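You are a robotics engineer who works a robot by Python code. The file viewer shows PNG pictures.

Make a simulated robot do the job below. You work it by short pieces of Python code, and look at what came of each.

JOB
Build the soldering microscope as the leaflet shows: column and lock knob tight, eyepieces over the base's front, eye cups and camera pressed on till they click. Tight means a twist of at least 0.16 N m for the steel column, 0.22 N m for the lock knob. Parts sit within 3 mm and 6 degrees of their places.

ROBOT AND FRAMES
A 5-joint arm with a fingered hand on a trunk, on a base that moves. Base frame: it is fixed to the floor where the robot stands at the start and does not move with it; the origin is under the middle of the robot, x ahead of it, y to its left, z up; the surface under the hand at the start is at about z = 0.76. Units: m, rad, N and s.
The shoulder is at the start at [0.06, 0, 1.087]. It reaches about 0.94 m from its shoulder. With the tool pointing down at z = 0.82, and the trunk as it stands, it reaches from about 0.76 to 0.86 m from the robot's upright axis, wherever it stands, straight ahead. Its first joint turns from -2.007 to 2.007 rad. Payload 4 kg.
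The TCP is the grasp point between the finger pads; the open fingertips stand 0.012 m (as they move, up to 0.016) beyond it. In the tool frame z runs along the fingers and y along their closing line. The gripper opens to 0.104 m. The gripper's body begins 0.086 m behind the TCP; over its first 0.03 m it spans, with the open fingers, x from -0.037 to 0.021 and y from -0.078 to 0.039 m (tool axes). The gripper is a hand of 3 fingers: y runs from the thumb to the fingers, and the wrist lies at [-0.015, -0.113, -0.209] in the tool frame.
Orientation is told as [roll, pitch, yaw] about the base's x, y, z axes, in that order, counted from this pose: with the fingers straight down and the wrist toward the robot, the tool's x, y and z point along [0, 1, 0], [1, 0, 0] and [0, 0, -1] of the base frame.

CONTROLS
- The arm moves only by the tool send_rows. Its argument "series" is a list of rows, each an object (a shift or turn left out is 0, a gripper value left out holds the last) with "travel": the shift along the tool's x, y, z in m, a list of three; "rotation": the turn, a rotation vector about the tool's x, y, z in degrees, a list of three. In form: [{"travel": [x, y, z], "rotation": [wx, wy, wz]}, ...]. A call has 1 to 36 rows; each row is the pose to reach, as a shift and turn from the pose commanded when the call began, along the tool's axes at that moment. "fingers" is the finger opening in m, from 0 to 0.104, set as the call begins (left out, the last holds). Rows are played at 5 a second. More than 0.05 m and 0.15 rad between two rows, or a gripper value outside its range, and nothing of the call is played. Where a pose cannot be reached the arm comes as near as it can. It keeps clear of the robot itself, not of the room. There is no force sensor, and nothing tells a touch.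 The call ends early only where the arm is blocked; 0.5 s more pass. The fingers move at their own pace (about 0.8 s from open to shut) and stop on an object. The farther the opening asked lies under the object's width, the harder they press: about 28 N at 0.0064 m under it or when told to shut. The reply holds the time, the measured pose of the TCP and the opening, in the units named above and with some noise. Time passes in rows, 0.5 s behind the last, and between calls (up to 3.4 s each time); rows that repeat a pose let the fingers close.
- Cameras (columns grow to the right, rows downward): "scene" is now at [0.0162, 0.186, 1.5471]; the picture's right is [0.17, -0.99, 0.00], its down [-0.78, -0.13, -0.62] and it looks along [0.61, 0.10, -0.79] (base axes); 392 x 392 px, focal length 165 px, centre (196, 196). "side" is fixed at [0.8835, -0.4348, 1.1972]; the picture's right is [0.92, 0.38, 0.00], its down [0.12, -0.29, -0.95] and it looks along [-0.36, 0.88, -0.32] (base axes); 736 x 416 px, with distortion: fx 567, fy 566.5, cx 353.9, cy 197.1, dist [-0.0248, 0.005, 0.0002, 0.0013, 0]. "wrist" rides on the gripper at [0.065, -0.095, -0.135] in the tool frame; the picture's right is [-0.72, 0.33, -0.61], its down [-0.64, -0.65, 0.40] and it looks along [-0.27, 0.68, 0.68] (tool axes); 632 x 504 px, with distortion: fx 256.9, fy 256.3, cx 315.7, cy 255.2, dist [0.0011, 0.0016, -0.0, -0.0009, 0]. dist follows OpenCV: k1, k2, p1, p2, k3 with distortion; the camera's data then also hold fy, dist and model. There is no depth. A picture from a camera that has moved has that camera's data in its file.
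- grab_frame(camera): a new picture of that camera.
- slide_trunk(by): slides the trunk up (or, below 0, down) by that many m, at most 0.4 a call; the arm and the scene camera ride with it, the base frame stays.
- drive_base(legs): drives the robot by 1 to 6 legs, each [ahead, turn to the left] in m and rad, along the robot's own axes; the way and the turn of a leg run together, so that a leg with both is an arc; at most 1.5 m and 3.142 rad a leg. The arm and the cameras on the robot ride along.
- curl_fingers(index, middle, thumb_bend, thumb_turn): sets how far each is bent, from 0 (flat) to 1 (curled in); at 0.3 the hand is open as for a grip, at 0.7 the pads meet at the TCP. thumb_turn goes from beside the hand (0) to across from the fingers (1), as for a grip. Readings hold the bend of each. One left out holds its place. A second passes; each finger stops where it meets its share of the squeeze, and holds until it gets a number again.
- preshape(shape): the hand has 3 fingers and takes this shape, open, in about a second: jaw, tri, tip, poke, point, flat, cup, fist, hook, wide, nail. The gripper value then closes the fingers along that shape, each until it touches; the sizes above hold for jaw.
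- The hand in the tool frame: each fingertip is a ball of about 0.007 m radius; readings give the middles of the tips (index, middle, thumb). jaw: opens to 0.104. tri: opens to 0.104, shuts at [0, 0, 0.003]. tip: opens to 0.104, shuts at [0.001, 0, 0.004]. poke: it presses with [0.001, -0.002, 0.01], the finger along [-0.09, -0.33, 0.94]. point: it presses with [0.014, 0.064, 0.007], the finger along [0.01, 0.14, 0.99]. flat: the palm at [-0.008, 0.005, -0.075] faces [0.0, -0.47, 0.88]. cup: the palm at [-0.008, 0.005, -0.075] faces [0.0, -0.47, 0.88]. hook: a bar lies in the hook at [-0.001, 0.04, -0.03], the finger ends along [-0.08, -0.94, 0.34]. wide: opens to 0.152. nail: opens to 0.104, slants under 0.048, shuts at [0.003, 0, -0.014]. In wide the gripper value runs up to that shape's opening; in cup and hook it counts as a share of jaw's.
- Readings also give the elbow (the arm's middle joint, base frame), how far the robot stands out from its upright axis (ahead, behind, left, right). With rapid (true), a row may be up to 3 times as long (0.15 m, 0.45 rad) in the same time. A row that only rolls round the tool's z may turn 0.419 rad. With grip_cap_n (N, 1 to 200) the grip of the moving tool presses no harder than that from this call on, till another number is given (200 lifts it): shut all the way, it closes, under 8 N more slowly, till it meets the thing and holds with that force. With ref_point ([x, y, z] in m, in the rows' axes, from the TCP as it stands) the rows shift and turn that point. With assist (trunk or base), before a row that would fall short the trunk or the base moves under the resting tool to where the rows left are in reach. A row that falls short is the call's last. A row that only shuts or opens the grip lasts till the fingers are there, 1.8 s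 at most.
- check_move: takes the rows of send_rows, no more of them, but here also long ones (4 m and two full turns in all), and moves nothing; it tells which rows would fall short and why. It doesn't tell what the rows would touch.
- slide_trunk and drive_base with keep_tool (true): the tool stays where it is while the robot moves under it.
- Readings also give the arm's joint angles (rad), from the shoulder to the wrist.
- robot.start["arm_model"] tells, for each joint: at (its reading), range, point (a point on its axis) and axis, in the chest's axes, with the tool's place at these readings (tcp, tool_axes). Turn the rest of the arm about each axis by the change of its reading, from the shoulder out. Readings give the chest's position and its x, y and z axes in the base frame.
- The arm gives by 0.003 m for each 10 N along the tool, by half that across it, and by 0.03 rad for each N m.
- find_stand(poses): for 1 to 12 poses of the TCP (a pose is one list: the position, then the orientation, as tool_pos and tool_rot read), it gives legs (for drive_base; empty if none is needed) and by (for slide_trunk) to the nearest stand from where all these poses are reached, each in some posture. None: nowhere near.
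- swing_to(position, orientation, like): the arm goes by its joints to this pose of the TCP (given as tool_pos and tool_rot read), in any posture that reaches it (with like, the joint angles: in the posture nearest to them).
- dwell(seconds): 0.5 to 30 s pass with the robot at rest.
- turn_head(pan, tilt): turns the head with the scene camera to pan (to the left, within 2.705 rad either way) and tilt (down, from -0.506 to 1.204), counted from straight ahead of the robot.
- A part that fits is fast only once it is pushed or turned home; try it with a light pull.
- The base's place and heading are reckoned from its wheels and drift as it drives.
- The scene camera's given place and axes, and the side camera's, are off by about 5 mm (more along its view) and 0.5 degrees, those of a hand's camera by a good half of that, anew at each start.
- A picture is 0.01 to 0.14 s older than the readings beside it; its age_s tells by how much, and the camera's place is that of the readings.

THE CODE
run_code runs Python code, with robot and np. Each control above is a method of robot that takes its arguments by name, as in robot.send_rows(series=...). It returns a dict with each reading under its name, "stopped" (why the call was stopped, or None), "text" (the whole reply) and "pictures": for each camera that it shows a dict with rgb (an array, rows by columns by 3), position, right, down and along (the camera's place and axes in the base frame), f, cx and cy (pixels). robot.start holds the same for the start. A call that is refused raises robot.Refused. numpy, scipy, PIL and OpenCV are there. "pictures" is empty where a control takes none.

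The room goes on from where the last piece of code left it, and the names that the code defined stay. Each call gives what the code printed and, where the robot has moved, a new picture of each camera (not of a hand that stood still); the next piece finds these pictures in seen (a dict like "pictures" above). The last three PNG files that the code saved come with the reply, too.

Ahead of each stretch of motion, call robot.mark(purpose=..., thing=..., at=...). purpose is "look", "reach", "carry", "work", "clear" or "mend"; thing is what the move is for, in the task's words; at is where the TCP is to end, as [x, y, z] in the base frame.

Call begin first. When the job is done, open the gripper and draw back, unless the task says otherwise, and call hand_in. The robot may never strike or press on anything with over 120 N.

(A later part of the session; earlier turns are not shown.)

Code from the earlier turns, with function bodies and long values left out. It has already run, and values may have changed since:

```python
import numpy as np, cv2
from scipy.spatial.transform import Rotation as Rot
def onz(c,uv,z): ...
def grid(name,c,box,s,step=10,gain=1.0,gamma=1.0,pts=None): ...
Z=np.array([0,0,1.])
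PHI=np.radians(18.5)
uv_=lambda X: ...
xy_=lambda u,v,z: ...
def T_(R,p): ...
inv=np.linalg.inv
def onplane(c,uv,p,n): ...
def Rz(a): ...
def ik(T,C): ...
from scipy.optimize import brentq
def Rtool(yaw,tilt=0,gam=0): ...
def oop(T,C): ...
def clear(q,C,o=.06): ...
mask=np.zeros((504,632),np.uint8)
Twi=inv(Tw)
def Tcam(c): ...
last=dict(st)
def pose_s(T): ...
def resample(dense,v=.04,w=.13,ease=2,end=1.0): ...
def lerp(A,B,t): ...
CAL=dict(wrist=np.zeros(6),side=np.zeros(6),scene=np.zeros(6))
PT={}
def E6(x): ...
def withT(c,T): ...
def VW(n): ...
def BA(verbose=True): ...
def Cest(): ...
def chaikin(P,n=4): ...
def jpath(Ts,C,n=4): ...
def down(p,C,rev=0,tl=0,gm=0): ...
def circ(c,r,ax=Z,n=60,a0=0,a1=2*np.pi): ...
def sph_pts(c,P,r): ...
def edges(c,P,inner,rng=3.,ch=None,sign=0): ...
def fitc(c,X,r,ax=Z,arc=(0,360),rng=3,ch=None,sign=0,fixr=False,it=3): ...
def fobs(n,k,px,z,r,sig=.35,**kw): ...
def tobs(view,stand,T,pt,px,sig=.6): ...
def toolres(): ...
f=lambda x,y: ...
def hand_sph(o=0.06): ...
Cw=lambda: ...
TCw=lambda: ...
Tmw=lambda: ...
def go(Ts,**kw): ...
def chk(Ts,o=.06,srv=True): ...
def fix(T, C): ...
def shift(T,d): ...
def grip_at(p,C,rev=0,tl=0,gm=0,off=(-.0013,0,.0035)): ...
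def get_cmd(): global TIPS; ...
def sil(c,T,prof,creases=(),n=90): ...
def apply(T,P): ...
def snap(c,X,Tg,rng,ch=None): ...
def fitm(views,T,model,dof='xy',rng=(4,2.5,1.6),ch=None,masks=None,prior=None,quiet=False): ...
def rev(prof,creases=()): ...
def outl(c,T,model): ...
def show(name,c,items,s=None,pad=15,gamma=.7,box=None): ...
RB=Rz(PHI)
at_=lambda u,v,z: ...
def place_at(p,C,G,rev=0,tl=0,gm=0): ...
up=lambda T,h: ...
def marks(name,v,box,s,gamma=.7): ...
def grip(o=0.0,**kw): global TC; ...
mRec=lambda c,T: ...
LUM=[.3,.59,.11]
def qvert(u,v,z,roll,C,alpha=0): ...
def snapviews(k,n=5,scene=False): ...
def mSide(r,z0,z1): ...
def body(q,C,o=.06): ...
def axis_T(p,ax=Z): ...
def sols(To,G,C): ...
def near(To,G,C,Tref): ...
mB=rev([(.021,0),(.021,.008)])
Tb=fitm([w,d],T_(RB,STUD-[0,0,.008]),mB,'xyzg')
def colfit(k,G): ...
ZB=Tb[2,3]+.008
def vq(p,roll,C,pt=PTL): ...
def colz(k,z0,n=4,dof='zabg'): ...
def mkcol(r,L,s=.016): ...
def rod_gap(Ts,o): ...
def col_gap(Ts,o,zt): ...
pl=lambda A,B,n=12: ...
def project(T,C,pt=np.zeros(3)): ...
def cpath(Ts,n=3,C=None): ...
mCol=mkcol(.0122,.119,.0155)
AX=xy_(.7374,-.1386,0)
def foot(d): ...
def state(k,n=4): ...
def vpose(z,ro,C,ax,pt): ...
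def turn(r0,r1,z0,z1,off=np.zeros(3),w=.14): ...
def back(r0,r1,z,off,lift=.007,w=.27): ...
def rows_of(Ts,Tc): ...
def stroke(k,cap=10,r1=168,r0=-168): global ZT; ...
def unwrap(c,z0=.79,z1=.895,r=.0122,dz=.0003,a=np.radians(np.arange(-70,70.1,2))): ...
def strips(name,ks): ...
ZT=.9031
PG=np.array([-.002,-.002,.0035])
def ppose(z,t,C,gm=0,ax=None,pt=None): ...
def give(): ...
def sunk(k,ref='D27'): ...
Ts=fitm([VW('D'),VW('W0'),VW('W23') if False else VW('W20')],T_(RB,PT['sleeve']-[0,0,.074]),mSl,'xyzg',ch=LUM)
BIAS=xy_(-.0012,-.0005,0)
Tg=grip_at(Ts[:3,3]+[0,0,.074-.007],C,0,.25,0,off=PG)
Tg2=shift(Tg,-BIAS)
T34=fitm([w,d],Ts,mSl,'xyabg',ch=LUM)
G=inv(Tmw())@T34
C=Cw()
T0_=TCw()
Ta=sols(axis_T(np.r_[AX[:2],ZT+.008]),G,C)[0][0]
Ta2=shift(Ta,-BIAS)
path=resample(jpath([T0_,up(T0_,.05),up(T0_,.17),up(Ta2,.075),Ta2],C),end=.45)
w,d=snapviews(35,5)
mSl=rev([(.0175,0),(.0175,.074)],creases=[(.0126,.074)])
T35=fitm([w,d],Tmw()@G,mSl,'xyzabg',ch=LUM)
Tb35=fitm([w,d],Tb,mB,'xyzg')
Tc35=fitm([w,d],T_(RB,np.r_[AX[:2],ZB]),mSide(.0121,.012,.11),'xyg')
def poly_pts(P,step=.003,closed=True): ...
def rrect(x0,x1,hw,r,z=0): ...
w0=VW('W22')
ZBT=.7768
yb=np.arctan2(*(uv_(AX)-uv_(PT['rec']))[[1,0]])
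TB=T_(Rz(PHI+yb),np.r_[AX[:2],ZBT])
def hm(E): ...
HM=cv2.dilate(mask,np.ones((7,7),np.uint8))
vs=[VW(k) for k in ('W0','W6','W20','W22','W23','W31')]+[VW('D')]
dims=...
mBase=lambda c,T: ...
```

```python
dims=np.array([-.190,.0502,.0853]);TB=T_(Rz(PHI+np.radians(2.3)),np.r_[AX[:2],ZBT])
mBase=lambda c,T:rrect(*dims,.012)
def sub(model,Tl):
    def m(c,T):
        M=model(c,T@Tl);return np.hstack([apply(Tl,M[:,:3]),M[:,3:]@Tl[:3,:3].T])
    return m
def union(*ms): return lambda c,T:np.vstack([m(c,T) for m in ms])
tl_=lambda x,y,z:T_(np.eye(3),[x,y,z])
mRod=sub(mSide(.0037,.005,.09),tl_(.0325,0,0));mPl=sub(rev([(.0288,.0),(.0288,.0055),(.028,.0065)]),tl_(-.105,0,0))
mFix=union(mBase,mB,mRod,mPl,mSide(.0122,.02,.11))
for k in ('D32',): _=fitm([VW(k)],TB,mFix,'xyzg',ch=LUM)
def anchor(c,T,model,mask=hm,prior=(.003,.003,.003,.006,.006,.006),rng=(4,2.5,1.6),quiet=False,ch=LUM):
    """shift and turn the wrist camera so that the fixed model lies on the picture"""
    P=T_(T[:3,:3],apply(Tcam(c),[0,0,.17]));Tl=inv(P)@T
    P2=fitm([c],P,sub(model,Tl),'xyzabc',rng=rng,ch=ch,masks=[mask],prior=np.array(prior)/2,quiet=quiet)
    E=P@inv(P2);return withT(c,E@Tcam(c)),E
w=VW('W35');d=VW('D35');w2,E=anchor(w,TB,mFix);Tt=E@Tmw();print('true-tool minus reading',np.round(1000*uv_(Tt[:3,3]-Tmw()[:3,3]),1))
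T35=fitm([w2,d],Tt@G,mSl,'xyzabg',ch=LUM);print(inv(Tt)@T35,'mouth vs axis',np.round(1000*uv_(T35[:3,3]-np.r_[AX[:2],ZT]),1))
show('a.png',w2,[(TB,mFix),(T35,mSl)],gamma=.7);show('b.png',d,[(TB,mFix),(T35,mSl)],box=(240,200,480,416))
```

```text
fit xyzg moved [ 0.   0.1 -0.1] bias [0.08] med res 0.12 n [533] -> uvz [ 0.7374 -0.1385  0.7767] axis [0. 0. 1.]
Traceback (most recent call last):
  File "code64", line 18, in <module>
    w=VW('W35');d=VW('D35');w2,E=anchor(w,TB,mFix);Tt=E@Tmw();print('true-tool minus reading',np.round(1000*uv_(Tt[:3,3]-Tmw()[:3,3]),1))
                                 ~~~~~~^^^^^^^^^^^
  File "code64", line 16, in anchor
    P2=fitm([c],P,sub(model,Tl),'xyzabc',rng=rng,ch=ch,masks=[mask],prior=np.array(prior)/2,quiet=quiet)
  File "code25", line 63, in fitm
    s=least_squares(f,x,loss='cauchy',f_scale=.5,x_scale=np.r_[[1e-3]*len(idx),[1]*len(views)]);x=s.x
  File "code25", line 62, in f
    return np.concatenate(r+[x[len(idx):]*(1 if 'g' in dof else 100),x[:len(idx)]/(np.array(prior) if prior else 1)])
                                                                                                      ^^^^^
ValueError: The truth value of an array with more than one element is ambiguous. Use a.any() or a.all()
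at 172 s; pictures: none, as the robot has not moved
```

```python
def anchor(c,T,model,mask=hm,prior=(.003,.003,.003,.006,.006,.006),rng=(4,2.5,1.6),quiet=False,ch=LUM):
    P=T_(T[:3,:3],apply(Tcam(c),[0,0,.17]));Tl=inv(P)@T
    P2=fitm([c],P,sub(model,Tl),'xyzabc',rng=rng,ch=ch,masks=[mask],prior=[x/2 for x in prior],quiet=quiet)
    E=P@inv(P2);return withT(c,E@Tcam(c)),E
w=VW('W35');d=VW('D35');w2,E=anchor(w,TB,mFix);Tt=E@Tmw();print('true-tool minus reading',np.round(1000*uv_(Tt[:3,3]-Tmw()[:3,3]),1))
T35=fitm([w2,d],Tt@G,mSl,'xyzabg',ch=LUM);print(inv(Tt)@T35,'mouth vs axis',np.round(1000*uv_(T35[:3,3]-np.r_[AX[:2],ZT]),1))
show('a.png',w2,[(TB,mFix),(T35,mSl)],gamma=.7);show('b.png',d,[(TB,mFix),(T35,mSl)],box=(240,200,480,416))
```

```text
fit xyzabc moved [ 0.3  2.2  1.2  0.8 -2.2 -0. ] bias [0.] med res 0.26 n [419] -> uvz [ 0.7647 -0.15    1.0035] axis [-0.002 -0.001  1.   ]
true-tool minus reading [-0.3 -2.3 -1.2]
fit xyzabg moved [ 0.7  0.3  0.2 22.9 -2.6] bias [-0.31  0.36] med res 0.30 n [217, 222] -> uvz [ 0.7396 -0.1399  0.9102] axis [-0.001 -0.023  1.   ]
[[ 0.6472  0.7287  0.224  -0.0177]
 [ 0.7415 -0.6699  0.0368 -0.0033]
 [ 0.1769  0.1423 -0.9739  0.0677]
 [ 0.      0.      0.      1.    ]] mouth vs axis [ 2.2 -1.3  7.1]
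a.png box (131, 266, 389, 504) s 3
b.png box (240, 200, 480, 416) s 3
at 172 s; pictures: a.png, b.png
```

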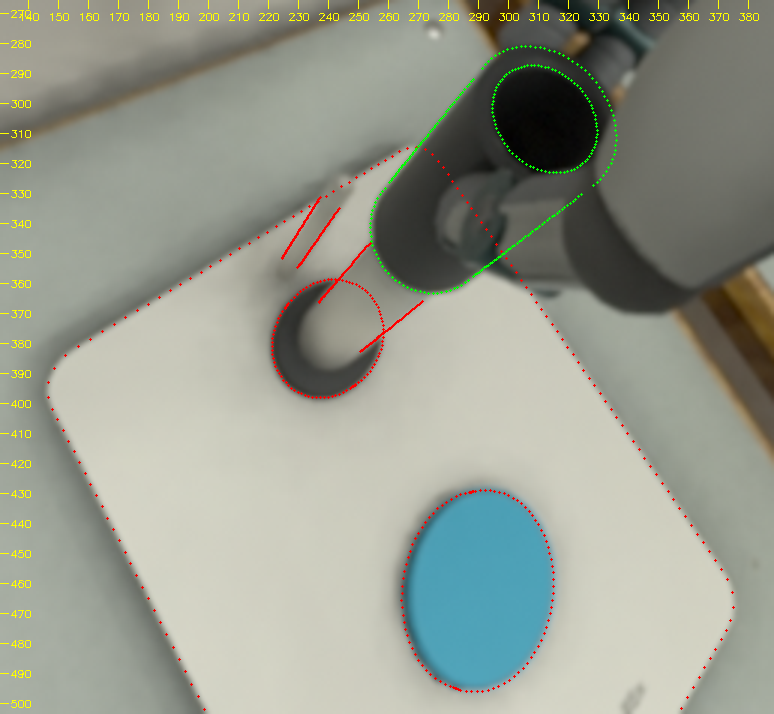

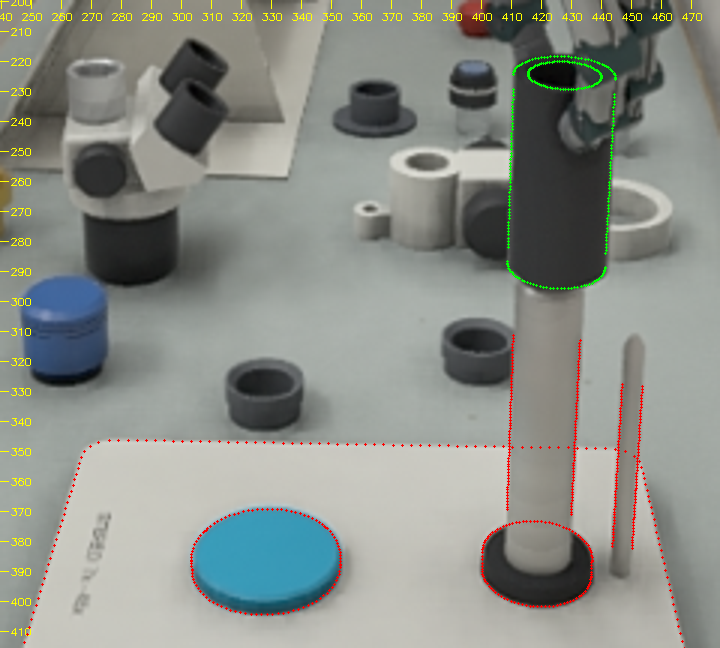

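```python
for L in (.074,.073,.075):
  m=rev([(.0175,0),(.0175,L)],creases=[(.0126,L)]);print('L',L)
  for k in ('33','34'):
    _=fitm([VW('W'+k),VW('D'+k)],Ts,m,'xyzabg',ch=LUM)
  _=fitm([w2,d],T35,m,'xyzabg',ch=LUM)
for k,c in (('33',VW('W33')),('34',VW('W34')),('35',w2)):
    Tk=Tcam(c)@inv(E6(CAL['wrist']))@Twi;zt=Ts[2,3]+.074 if k!='35' else T35[2,3]+.074
    X,r,e,_=fitc(c,onz(c,(311,305),zt),.0126,rng=3,ch=LUM,sign=1,arc=(0,360));print(k,'top hole',uv_(X),r,e,'in tool',apply(inv(Tk),X))
    T=fitm([c],Ts if k!='35' else T_(RB,T35[:3,3]),rev([(.0175,0),(.0175,.02)]),'xy',ch=LUM,masks=[lambda E:(E[:,0]<287)&(E[:,1]>318)]);print('   foot in tool',apply(inv(Tk),T[:3,3]))
```

```text
L 0.074
fit xyzabg moved [ 0.1  0.1 -0.1 -2.8 -0.5] bias [0.42 0.17] med res 0.17 n [211, 240] -> uvz [0.8026 0.0635 0.7598] axis [-0.     0.003  1.   ]
fit xyzabg moved [ 0.8  0.5  0.6 35.2 11.6] bias [0.18 0.17] med res 0.18 n [214, 243] -> uvz [0.8033 0.0639 0.7605] axis [ 0.012 -0.035  0.999]
fit xyzabg moved [-0.  0.  0.  0.  0.] bias [-0.31  0.36] med res 0.31 n [219, 222] -> uvz [ 0.7396 -0.1399  0.9103] axis [-0.001 -0.023  1.   ]
L 0.073
fit xyzabg moved [0.  0.3 0.6 1.6 1.1] bias [0.44 0.24] med res 0.20 n [201, 239] -> uvz [0.8026 0.0637 0.7605] axis [ 0.001 -0.002  1.   ]
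fit xyzabg moved [ 0.7  0.7  1.3 40.2 14.5] bias [0.19 0.26] med res 0.21 n [205, 237] -> uvz [0.8032 0.0641 0.7611] axis [ 0.014 -0.04   0.999]
fit xyzabg moved [-0.1  0.   0.3  6.2  2.9] bias [-0.25  0.43] med res 0.26 n [210, 209] -> uvz [ 0.7395 -0.1399  0.9105] axis [ 0.002 -0.029  1.   ]
L 0.075
fit xyzabg moved [ 0.2  0.1 -0.7 -5.9 -2.6] bias [0.35 0.08] med res 0.16 n [214, 251] -> uvz [0.8027 0.0635 0.7592] axis [-0.003  0.006  1.   ]
fit xyzabg moved [ 0.9  0.3  0.1 29.8  7.6] bias [0.2  0.05] med res 0.20 n [223, 250] -> uvz [0.8034 0.0637 0.7599] axis [ 0.008 -0.03   1.   ]
fit xyzabg moved [ 0.1 -0.2 -0.6 -5.1 -2.3] bias [-0.34  0.2 ] med res 0.30 n [223, 230] -> uvz [ 0.7397 -0.1401  0.9096] axis [-0.003 -0.018  1.   ]
33 top hole [0.8025 0.0638 0.8339] 0.012825780926977434 0.00011734857960842525 in tool [-0.0008 -0.0038 -0.0044]
fit xy moved [0.5 0.5] bias [0.] med res 0.14 n [47] -> uvz [0.803  0.0639 0.7599] axis [0. 0. 1.]
   foot in tool [-0.0188 -0.0033  0.0674]
34 top hole [0.8045 0.0611 0.8339] 0.012441270929443592 0.0001393360779509776 in tool [-0.0013 -0.0008 -0.0042]
fit xy moved [1.1 0.3] bias [0.] med res 0.18 n [58] -> uvz [0.8036 0.0637 0.7599] axis [0. 0. 1.]
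   foot in tool [-0.0184 -0.0029  0.0678]
35 top hole [ 0.7391 -0.1413  0.9842] 0.012543756910188475 0.00012486198365832882 in tool [-0.0014 -0.001  -0.0044]
fit xy moved [-0.2 -0.4] bias [0.] med res 0.00 n [58] -> uvz [ 0.7394 -0.1403  0.9102] axis [0. 0. 1.]
   foot in tool [-0.0181 -0.003   0.0676]
at 172 s; pictures: none, as the robot has not moved
```

```python
def correct(Tobj,Twant,Tref=None):
    """command that takes the held round part from Tobj (seen) to Twant, from the present command"""
    Tc_=TCw() if Tref is None else Tref;Gc=inv(Tc_)@Tobj;return near(Twant,Gc,Cw(),Tc_),Gc
Tobs=axis_T(xy_(.7395,-.1401,.9102),xy_(-.003,-.018,1))
T1,Gc=correct(Tobs,axis_T(np.r_[AX[:2],ZT+.004]));T2=near(axis_T(np.r_[AX[:2],ZT-.008]),Gc,Cw(),T1)
go([lerp(TCw(),T1,.6),T1]+[lerp(T1,T2,t) for t in (.25,.5,.75,1)]);print(last['fingertips'])
G=inv(Tt)@Tobs
def held(k,G,model,dof='xyzabg',fixed=None,n=4,**kw):
    w,d=snapviews(k,n);w2,E=anchor(w,*(fixed or (TB,mFix)),quiet=True);Tt=E@Tmw();print('   seen-read',np.round(1000*uv_(Tt[:3,3]-Tmw()[:3,3]),1))
    T=fitm([w2,d],Tt@G,model,dof,**kw);print('   in tool',(inv(Tt)@T)[:3,3],(inv(Tt)@T)[:3,2],'was',G[:3,3],G[:3,2]);return T,Tt,w2,d
T36,Tt,w2,d=held(36,G,mSl,ch=LUM);print(np.round(1000*uv_(T36[:3,3]-np.r_[AX[:2],ZT]),1))
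show('a.png',w2,[(T36,mSl)],gamma=.6,pad=30);show('b.png',d,[(T36,mSl)],pad=25,gamma=.6)
```

```text
t 173.3 stopped None | meas uvz [ 0.7326 -0.168   0.9656] rpy [ 13.1  -1.8 -61.2] open 0.0272 bend [0.61, 0.6, 0.57, 1.0] q [ 1.559  0.899  1.726 -0.194  0.354] chest [0.1471, 0.2814, 1.2714]
   cmd uvz [ 0.7336 -0.1664  0.9663] rpy [ 13.2  -1.8 -61.4] | cmd-want mm 0.1 mrad 0.4 | meas-cmd uvz mm [-1.  -1.6 -0.7] rot mrad [-0.1  0.6  3.2]
   world uvz [ 0.7385 -0.1375  0.9656] rpy [ 13.1  -1.8 -59.2]
[[0.0061, 0.0191, 0.0041], [-0.0105, 0.0196, 0.0031], [-0.0009, -0.0239, 0.0031]]
   seen-read [ 1.3 -0.5 -0.6]
fit xyzabg moved [ 0.2  0.2  0.1  6.1 -0.1] bias [-0.31  0.35] med res 0.25 n [218, 235] -> uvz [ 0.7377 -0.1381  0.895 ] axis [-0.002 -0.006  1.   ]
   in tool [-0.0176 -0.0032  0.0677] [ 0.2214  0.0365 -0.9745] was [-0.0179 -0.0032  0.0677] [ 0.2245  0.0313 -0.974 ]
[ 0.3  0.5 -8.1]
a.png box (223, 251, 366, 393) s 6
b.png box (381, 205, 466, 332) s 7
at 173 s; pictures: scene, wrist, side, a.png, b.png
```

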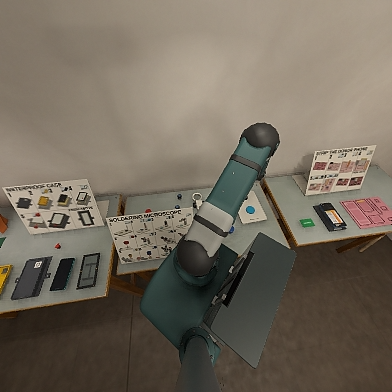

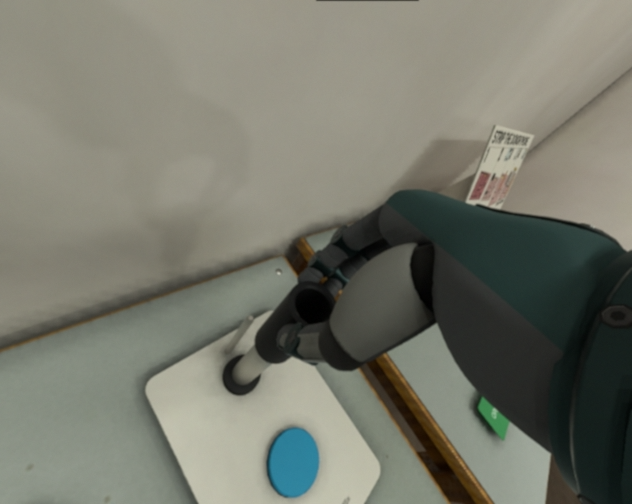

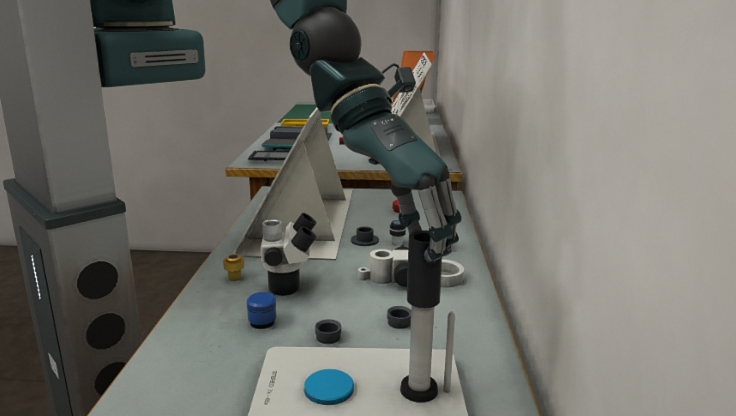

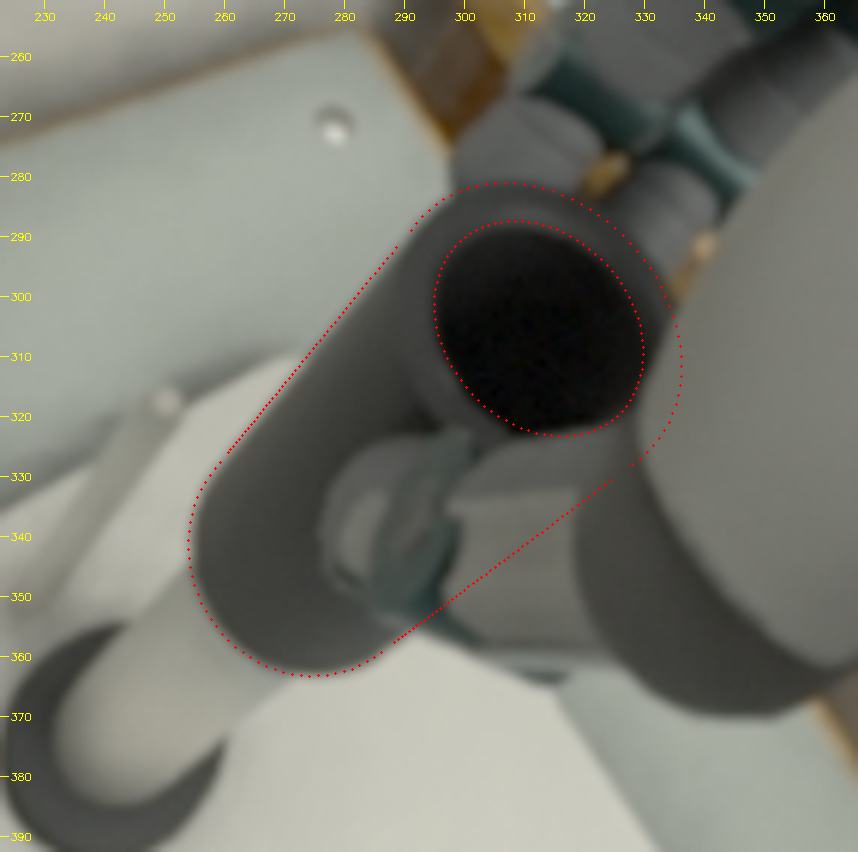

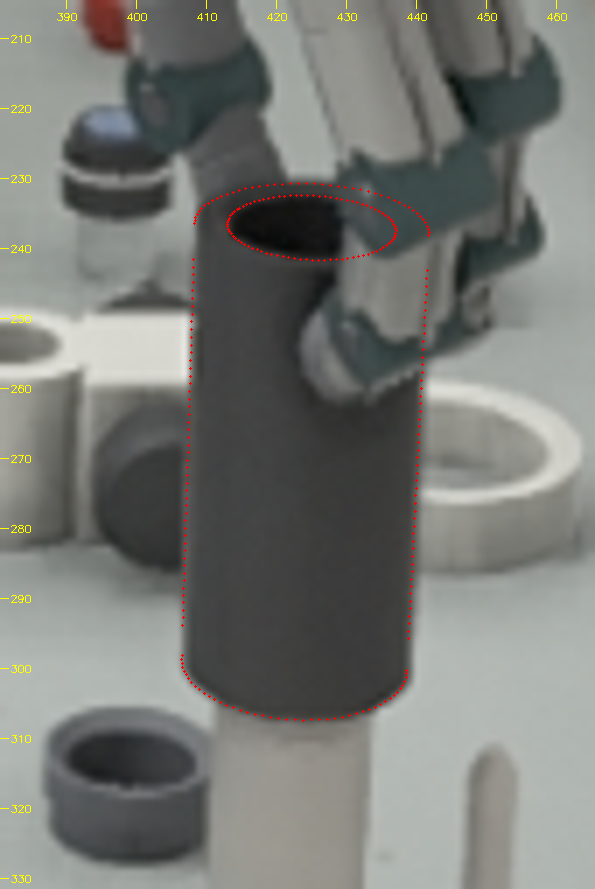

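```python
C=Cw();T0_=TCw();T1=up(T0_,-(T36[2,3]-ZB-.001));print(col_gap([T1],.033,ZT),rod_gap([T1],.033),rod_gap([T1],.047))
path=resample([project(T,C) for T in pl(T0_,T1)],v=.016,end=.5)
go(path);print(last['fingertips'])
mFix0=union(mBase,mRod,mPl)
T37,Tt,w2,d=held(37,G,mSl,fixed=(TB,mFix0),ch=LUM);print(np.round(1000*uv_(T37[:3,3]-np.r_[AX[:2],ZB]),1))
show('a.png',w2,[(T37,mSl)],gamma=.6,pad=50);show('b.png',d,[(T37,mSl)],box=(380,240,490,416),gamma=.6)
```

```text
[4.] [9.] [13.]
t 175.8 stopped None | meas uvz [ 0.7332 -0.1671  0.8577] rpy [ 13.2  -1.8 -61.3] open 0.0285 bend [0.6, 0.6, 0.57, 1.0] q [ 1.557  1.173  1.581 -0.323  0.356] chest [0.1471, 0.2813, 1.2714]
   cmd uvz [ 0.7336 -0.1664  0.8569] rpy [ 13.1  -1.8 -61.4] | cmd-want mm 0.1 mrad 0.4 | meas-cmd uvz mm [-0.5 -0.7  0.9] rot mrad [ 0.6 -1.   3.1]
   world uvz [ 0.7391 -0.1366  0.8577] rpy [ 13.2  -1.8 -59.2]
[[0.0062, 0.0199, 0.0049], [-0.0105, 0.0196, 0.0031], [-0.0009, -0.0239, 0.0031]]
   seen-read [ 1.1 -0.6 -2.4]
fit xyzabg moved [-0.1  0.4  1.2 26.   2.8] bias [0.38 0.25] med res 0.18 n [150, 210] -> uvz [ 0.7375 -0.1371  0.7865] axis [ 0.004 -0.027  1.   ]
   in tool [-0.0176 -0.0035  0.0665] [ 0.2137  0.055  -0.9754] was [-0.0179 -0.0032  0.0677] [ 0.2245  0.0313 -0.974 ]
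[0.1 1.5 2. ]
a.png box (204, 229, 388, 413) s 4
b.png box (380, 240, 490, 416) s 5
at 176 s; pictures: scene, wrist, side, a.png, b.png
```

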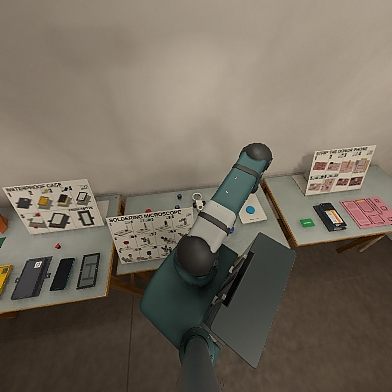

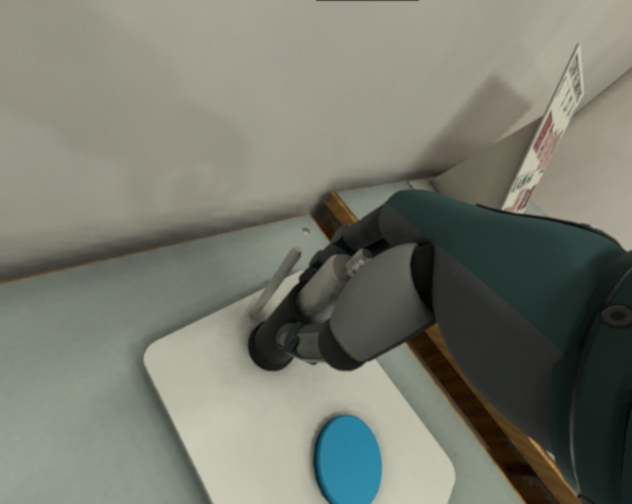

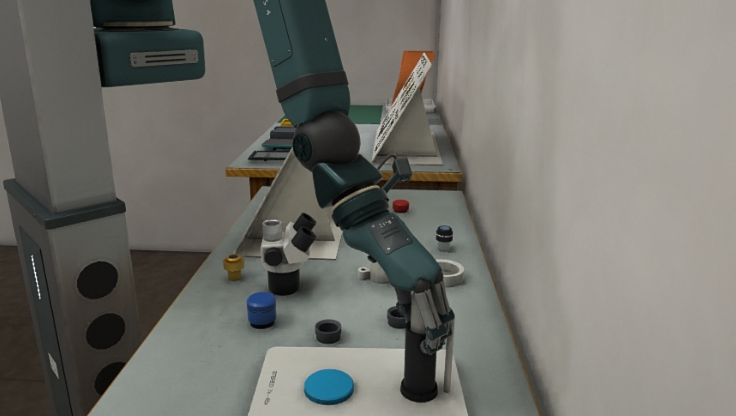

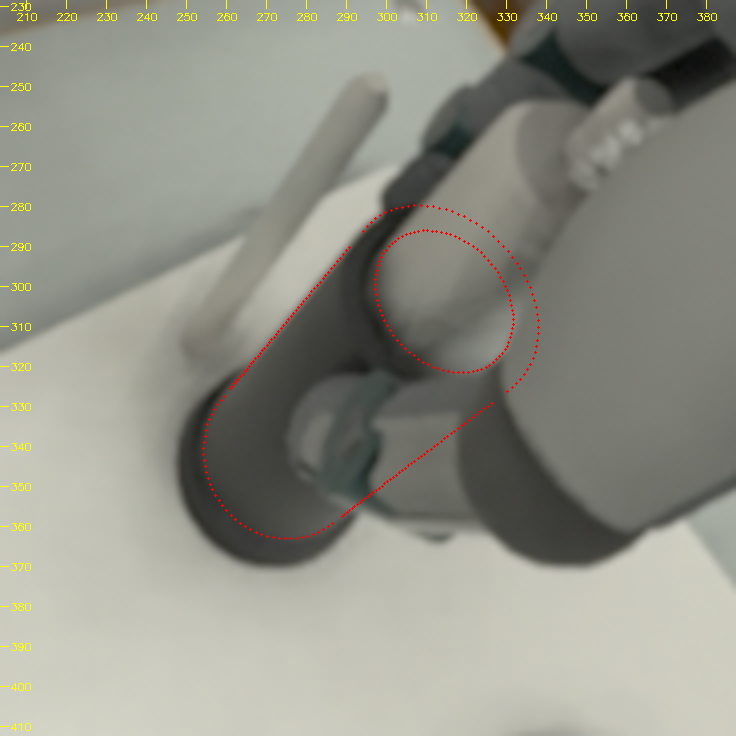

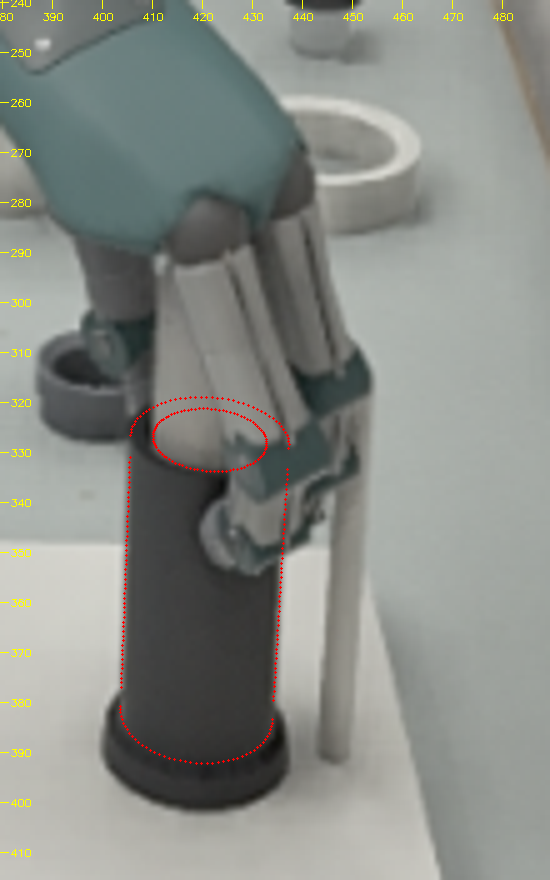

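```python
robot.mark(purpose='clear',thing='sleeve',at=up(TCw(),.08)[:3,3].tolist())
grip(.05)
ZTAB=.7598
ya=np.arctan2(*(uv_(PT['ring'])-uv_(PT['eye']))[[1,0]]);TA=T_(Rz(PHI+ya),np.r_[PT['bore'][:2],ZTAB]);print(np.degrees(ya))
def circm(x,r,z,y=0,ax=Z):
    P=circ([x,y,z],r,ax,int(max(24,r*2500)));t=np.gradient(P,axis=0);return np.hstack([P,t/np.linalg.norm(t,axis=1)[:,None]])
w11=VW('W11');w12=VW('W12')
grid('a.png',w12,(0,0,200,200),5,10,gamma=.8);grid('b.png',VW('W33'),(0,320,200,504),5,10,gamma=.8)
f=lambda x,y:(340+(x+.5)/7-.5,165+(y+.5)/7-.5)
loc=lambda X:np.round(apply(inv(TA),X),4)
D_=VW('D');zt=.805
print('block top corners',[loc(onz(D_,f(*p),zt)) for p in [(368,596),(519,596),(530,662),(372,662)]])
print('ring',loc(onz(D_,f(715,720),.78)),'neck',[loc(onz(D_,f(*p),.7795)) for p in [(537,745),(606,745),(537,697)]])
print('knob',[loc(onplane(D_,f(*p),apply(TA,[0,-.042,0]),TA[:3,1])) for p in [(460,778),(382,778),(538,778),(460,850)]])
```

```text
t 177.0 stopped None | meas uvz [ 0.7329 -0.1667  0.8578] rpy [ 13.2  -1.8 -61.3] open 0.0502 bend [0.5, 0.5, 0.5, 1.0] q [ 1.557  1.173  1.583 -0.323  0.356] chest [0.1469, 0.2815, 1.2714]
   tips [[0.0054, 0.0336, 0.0035], [-0.0119, 0.0324, 0.0042], [-0.0005, -0.0326, 0.0036]]
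3.326486315345299
block top corners [array([0.0182, 0.0155, 0.0452]), array([0.0552, 0.016 , 0.0452]), array([ 0.0544, -0.0229,  0.0452]), array([ 0.0171, -0.0233,  0.0452])]
ring [ 0.1021 -0.0014  0.0202] neck [array([ 0.0577, -0.0147,  0.0197]), array([ 0.0743, -0.0145,  0.0197]), array([0.0602, 0.0124, 0.0197])]
knob [array([ 0.0371, -0.042 ,  0.0242]), array([ 0.0189, -0.042 ,  0.0241]), array([ 0.0553, -0.042 ,  0.0243]), array([ 0.0376, -0.042 ,  0.0056])]
at 177 s; pictures: scene, wrist, side, a.png, b.png
```

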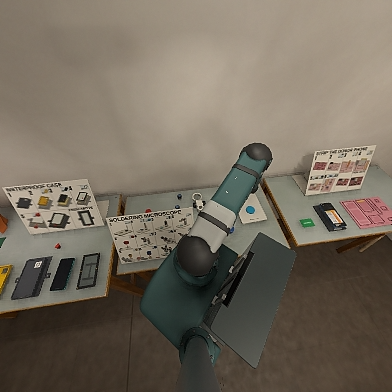

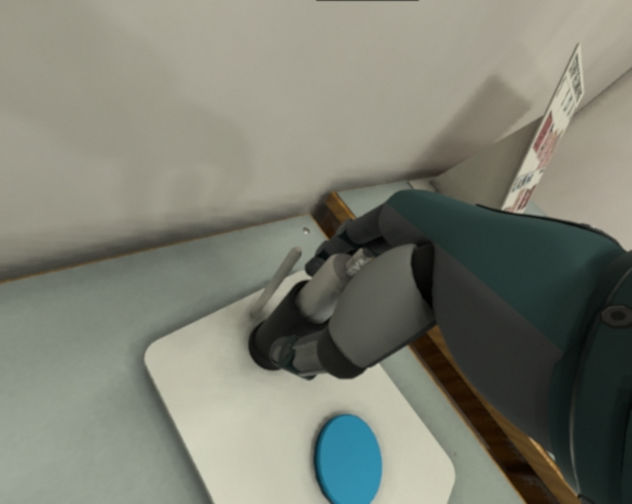

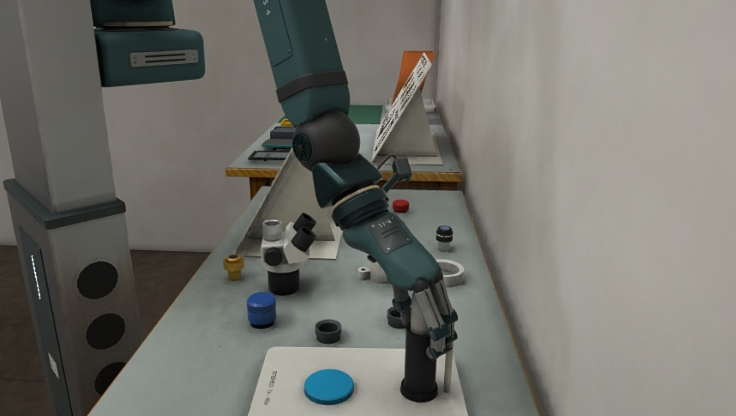

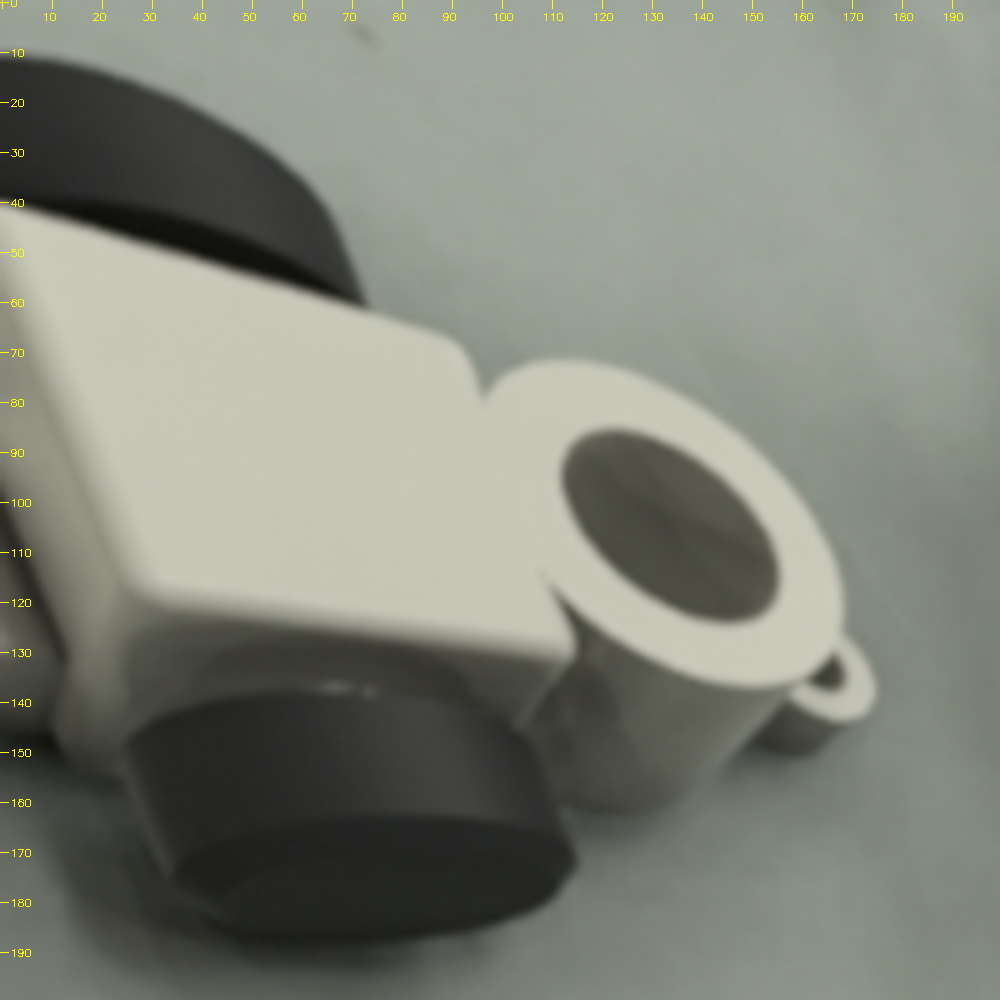

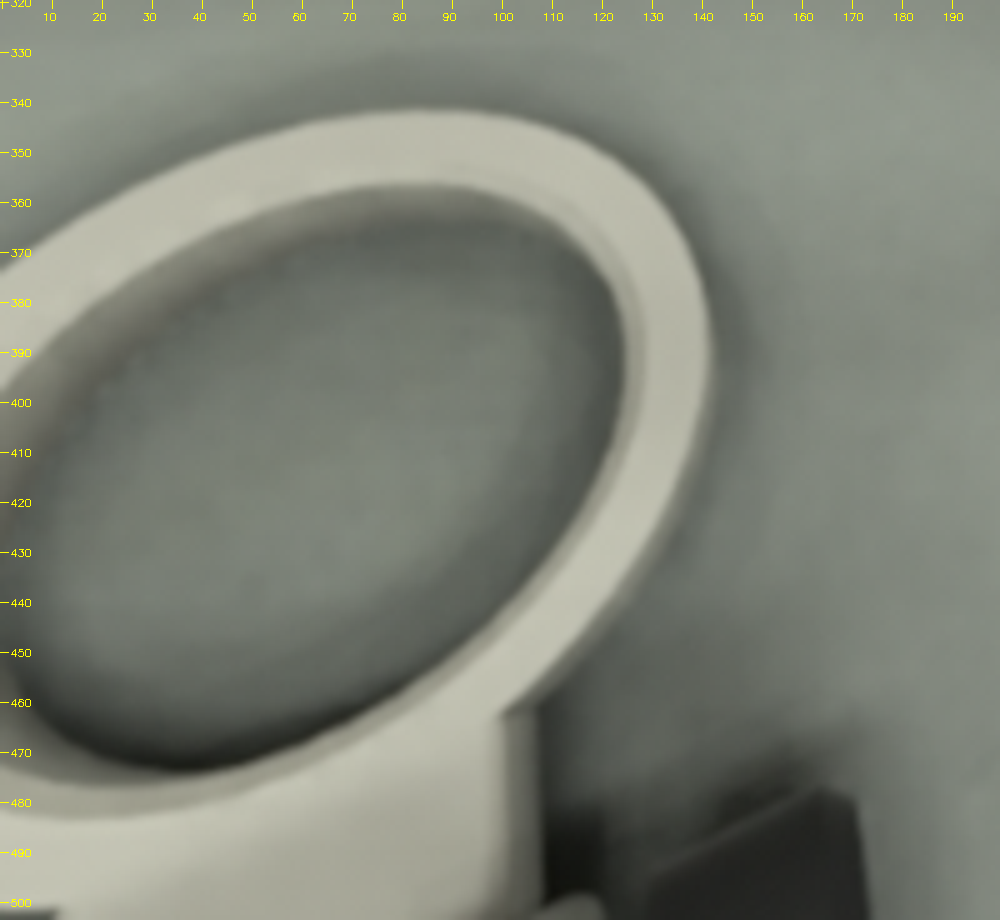

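```python
def fc(v,x,r,z,**kw):
    X,rr,e,E=fitc(VW(v),apply(TA,[x,0,z]),r,ch=LUM,**kw);print(v,loc(X),'r %.4f res %.2f'%(rr,e*1000))
print('bore in');[fc(v,0,.0126,.0452,rng=3,sign=1) for v in ('W11','W12','W14','W23','D')]
print('bore out');[fc(v,0,.0205,.0452,rng=3,sign=-1,arc=(60,300)) for v in ('W11','W12','W14','D')]
print('ring out');[fc(v,.105,.033,.020,rng=5,sign=-1,arc=a) for v,a in (('W33',(-140,60)),('W34',(-140,60)),('W1',(-30,140)),('D35',(-140,140)),('D',(0,140)),('W3',(0,140)))]
print('ring in');[fc(v,.105,.0255,.019,rng=5,sign=1) for v in ('W33','W34','D','D35','W3')]
print('eye in');[fc(v,-.0325,.0045,.017,rng=2,sign=1) for v in ('W11','W14','W23','W1','D')]
print('eye out');[fc(v,-.0325,.009,.017,rng=2,sign=-1,arc=(70,290)) for v in ('W11','W14','W23','W1','D')]
g=lambda x,y:((x+.5)/5-.5,(y+.5)/5-.5)
print([loc(onz(w12,g(*p),.805)) for p in [(0,205),(455,340),(572,655),(135,600)]])
```

```text
bore in
W11 [-0.0001 -0.      0.0452] r 0.0124 res 0.01
W12 [-0.0007 -0.0014  0.0452] r 0.0126 res 0.00
W14 [ 0.0004 -0.0003  0.0452] r 0.0125 res 0.01
W23 [ 0.0006 -0.0013  0.0452] r 0.0120 res 0.00
D [ 0.0001 -0.0009  0.0452] r 0.0123 res 0.02
bore out
W11 [-0.0001  0.      0.0452] r 0.0211 res 0.00
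W12 [-0.0007 -0.0014  0.0452] r 0.0212 res 0.00
W14 [ 0.0005 -0.0002  0.0452] r 0.0212 res 0.01
D [ 0.0002 -0.001   0.0452] r 0.0212 res 0.02
ring out
W33 [0.1061 0.     0.02  ] r 0.0341 res 0.01
W34 [ 0.1061 -0.      0.02  ] r 0.0341 res 0.01
W1 [0.105  0.0007 0.02  ] r 0.0348 res 0.03
D35 [ 0.1041 -0.0005  0.02  ] r 0.0348 res 0.02
D [ 0.1048 -0.001   0.02  ] r 0.0350 res 0.03
W3 [0.1032 0.0023 0.02  ] r 0.0339 res 0.01
ring in
W33 [ 0.1059 -0.0002  0.019 ] r 0.0262 res 0.04
W34 [ 0.1059 -0.0002  0.019 ] r 0.0262 res 0.00
D [ 0.1043 -0.0006  0.019 ] r 0.0253 res 0.05
D35 [ 0.1057 -0.0012  0.019 ] r 0.0252 res 0.35
W3 [0.103  0.0034 0.019 ] r 0.0255 res 0.02
eye in
W11 [-0.0315 -0.0002  0.017 ] r 0.0044 res 0.02
W14 [-0.031  -0.0004  0.017 ] r 0.0044 res 0.02
W23 [-0.0316 -0.0024  0.017 ] r 0.0036 res 0.00
W1 [-0.0322  0.      0.017 ] r 0.0034 res 0.00
D [-0.0321 -0.0029  0.017 ] r 0.0040 res 0.02
eye out
W11 [-0.0313 -0.0001  0.017 ] r 0.0093 res 0.00
W14 [-0.0308 -0.0003  0.017 ] r 0.0094 res 0.01
W23 [-0.0312 -0.0023  0.017 ] r 0.0094 res 0.01
W1 [-0.032  -0.0004  0.017 ] r 0.0098 res 0.24
D [-0.0304 -0.0025  0.017 ] r 0.0107 res 0.12
[array([ 0.0533, -0.0195,  0.0452]), array([ 0.0177, -0.0197,  0.0452]), array([0.0176, 0.0188, 0.0452]), array([0.0551, 0.0197, 0.0452])]
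at 177 s; pictures: none, as the robot has not moved
```

```python
def facing(M,c,T,cx,far=True):
    o=apply(inv(T),c['position']);nr=M[:,:3]-np.array(cx);nr[:,2]=0;s=((o-M[:,:3])*nr).sum(1);return M[s<0] if far else M[s>0]
def boxes_hide(M,c,T,solids):
    o=apply(inv(T),c['position']);P=M[:,:3];dr=o-P;dr/=np.linalg.norm(dr,axis=1)[:,None];Q=P[:,None]+dr[:,None]*np.arange(.0015,.15,.001)[None,:,None];h=np.zeros(len(P),bool)
    for f in solids: h|=f(Q[...,0],Q[...,1],Q[...,2]).any(1)
    return M[~h]
armsol=[lambda x,y,z:(np.hypot(x,y)<.0208)&(np.hypot(x,y)>.0128)&(z<.0448)&(z>0),lambda x,y,z:(x>.018)&(x<.056)&(abs(y)<.02)&(z<.0448)&(z>0),lambda x,y,z:(np.hypot(x-.037,z-.024)<.0178)&(abs(y)<.0408)&(abs(y)>.025),lambda x,y,z:(np.hypot(x-.105,y)<.034)&(np.hypot(x-.105,y)>.027)&(z<.0198)&(z>0)]
def mArm(c,T):
    a=circm(0,.021,.045);a=a[a[:,0]<.015];b=circm(.105,.0342,.020);b=b[b[:,0]>.078];e=circm(-.032,.0092,.016);e=e[e[:,0]<-.027]
    M=[circm(0,.0126,.045),a,b,circm(.105,.0258,.019),e,circm(-.032,.0044,.016),poly_pts([[.021,.0195,.045],[.052,.0195,.045]],.002,False),poly_pts([[.021,-.0195,.045],[.052,-.0195,.045]],.002,False)]
    M+=[sub(rev([(.018,-.008),(.018,.008)]),T_(Rot.from_rotvec([np.pi/2,0,0]).as_matrix(),[.037,s*.033,.024]))(c,T) for s in (1,-1)]
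    lo=facing(circm(0,.021,0),c,T,[0,0,0],False);M+=[lo[lo[:,0]<.012]];lo=facing(circm(.105,.0342,0),c,T,[.105,0,0],False);M+=[lo[lo[:,0]>.078]]
    return boxes_hide(np.vstack(M),c,T,armsol)
TA=fitm([VW('W11'),VW('W33'),VW('D'),VW('W14')],TA,mArm,'xyzcg',ch=LUM,masks=[hm,hm,None,hm]);ya=np.arctan2(*uv_(TA[:3,0])[[1,0]]);print(np.degrees(ya))
show('a.png',VW('W11'),[(TA,mArm)],box=(0,50,170,220));show('b.png',VW('D35'),[(TA,mArm)])
C=Cw();gm=np.radians(3);pg=apply(TA,[.0182,0,.036]);OFFA=np.array([-.0015,-.001,.0035])
def pose_yaw(p,yaw,C,gm,off):
    mk=lambda t:T_(Rtool(yaw,t,gm),p-Rtool(yaw,t,gm)@off);return mk(brentq(lambda t:oop(mk(t),C),-.9,.9))
Tg=pose_yaw(pg,ya+np.pi,C,gm,OFFA);qg=ik(Tg,C)[0];print(pose_s(Tg),qg,clear(qg,C,.1))
G=inv(Tg)@TA;TAF=T_(Rz(PHI+np.radians(182.3)),np.r_[AX[:2],ZB+.074])
def stand_for(T,C):
    mk=lambda d:T_(C[:3,:3],C[:3,3]+d*C[:3,0]);d=brentq(lambda d:oop(T,mk(d)),-.6,.1);return d,mk(d)
dd,C2=stand_for(TAF@inv(G),C);print(dd,uv_(C2[:3,3]),[ik(up(TAF@inv(G),h),C2)[0] for h in (0,.08)],pose_s(TAF@inv(G)))
```

```text
fit xyzcg moved [ 0.2 -0.3 -0.7 11.7] bias [0.46 0.52 0.09 0.32] med res 0.28 n [215, 40, 366, 253] -> uvz [0.6868 0.1852 0.7591] axis [0. 0. 1.]
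3.9964551914307687
a.png box (0, 50, 170, 220) s 5
b.png box (342, 230, 478, 302) s 6
uvz [0.704  0.1842 0.7982] rpy [ -11.1    3.  -176. ] [1.0007 1.3847 1.2156 1.1608 2.8043] (np.float64(0.14986699092442896), np.float64(0.02479971679236285))
-0.35125037670833364 [-0.022  -0.0206  1.2706] [array([ 1.0304,  1.2712,  1.0824,  0.1684, -0.3375]), array([ 1.0304,  1.0949,  1.1811,  0.246 , -0.3375])] uvz [ 0.7203 -0.1371  0.8976] rpy [-11.1   3.    2.3]
at 177 s; pictures: a.png, b.png
```

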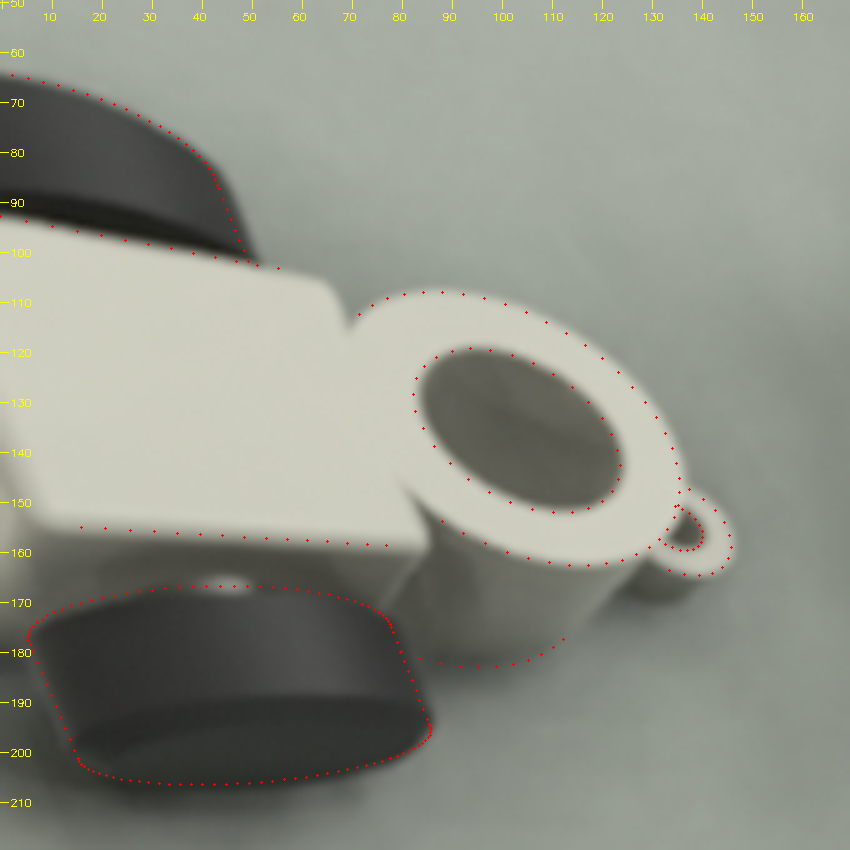

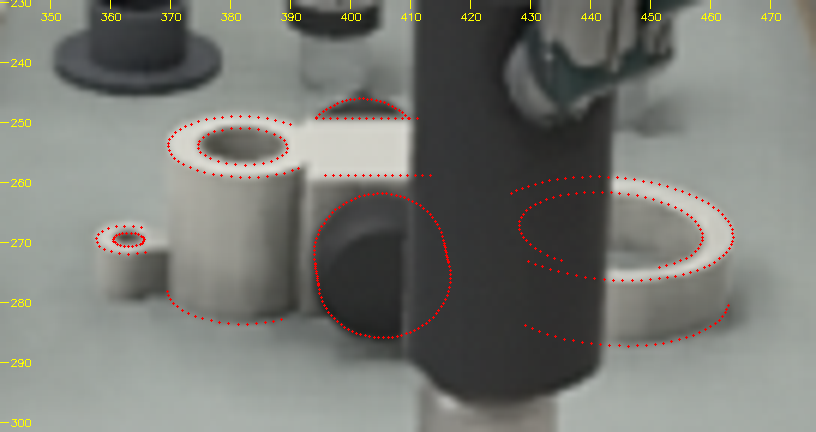

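```python
T0_=TCw();Tpre=up(shift(Tg,-BIAS),.045);q0=ik(up(T0_,.11),C)[0]
qm=qvert(.70,.04,.95,(q0[4]+qg[4])/2,C,0)
path=resample(jpath([T0_,up(T0_,.06),q0,qm,up(Tpre,.06),Tpre],C),w=.14,end=.6);chk(path,.1);print(rod_gap(path,.05),col_gap(path,.05,ZT),rod_gap(path,.1),col_gap(path,.1,ZT))
print(np.round([uv_(T[:3,3]) for T in path],3).tolist())
```

```text
rows 23 leaflet 0.134 wall 0.022 oop 0.0002 limit 0.20 q4min 1.31
every row is in reach
[ 14.  20.  52.  65.  62.  66.  75.  87.  99. 112. 125. 140. 157. 176. 195. 216. 234. 236. 241. 245. 241. 233. 229.] [ 11.  12.  24.  24.  19.  27.  41.  54.  64.  78.  93. 111. 130. 149. 169. 190. 211. 220. 227. 233. 230. 224. 221.] [ 34.  38.  63.  69.  58.  52.  54.  64.  79.  96. 114. 132. 151. 171. 192. 214. 234. 236. 241. 245. 241. 233. 229.] [ 17.  31.  45.  39.  21.  10.  19.  36.  50.  65.  82. 101. 122. 144. 167. 189. 211. 220. 227. 233. 230. 224. 221.]
[[0.74, -0.136, 0.87], [0.74, -0.137, 0.896], [0.74, -0.136, 0.935], [0.74, -0.12, 0.954], [0.739, -0.099, 0.955], [0.737, -0.078, 0.954], [0.735, -0.058, 0.953], [0.731, -0.038, 0.951], [0.727, -0.019, 0.949], [0.724, -0.001, 0.947], [0.721, 0.018, 0.944], [0.719, 0.036, 0.941], [0.718, 0.054, 0.937], [0.717, 0.071, 0.932], [0.717, 0.089, 0.927], [0.717, 0.108, 0.921], [0.717, 0.126, 0.915], [0.716, 0.144, 0.908], [0.713, 0.161, 0.901], [0.709, 0.177, 0.891], [0.706, 0.184, 0.87], [0.706, 0.184, 0.852], [0.705, 0.185, 0.843]]
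at 177 s; pictures: scene, wrist, side
```

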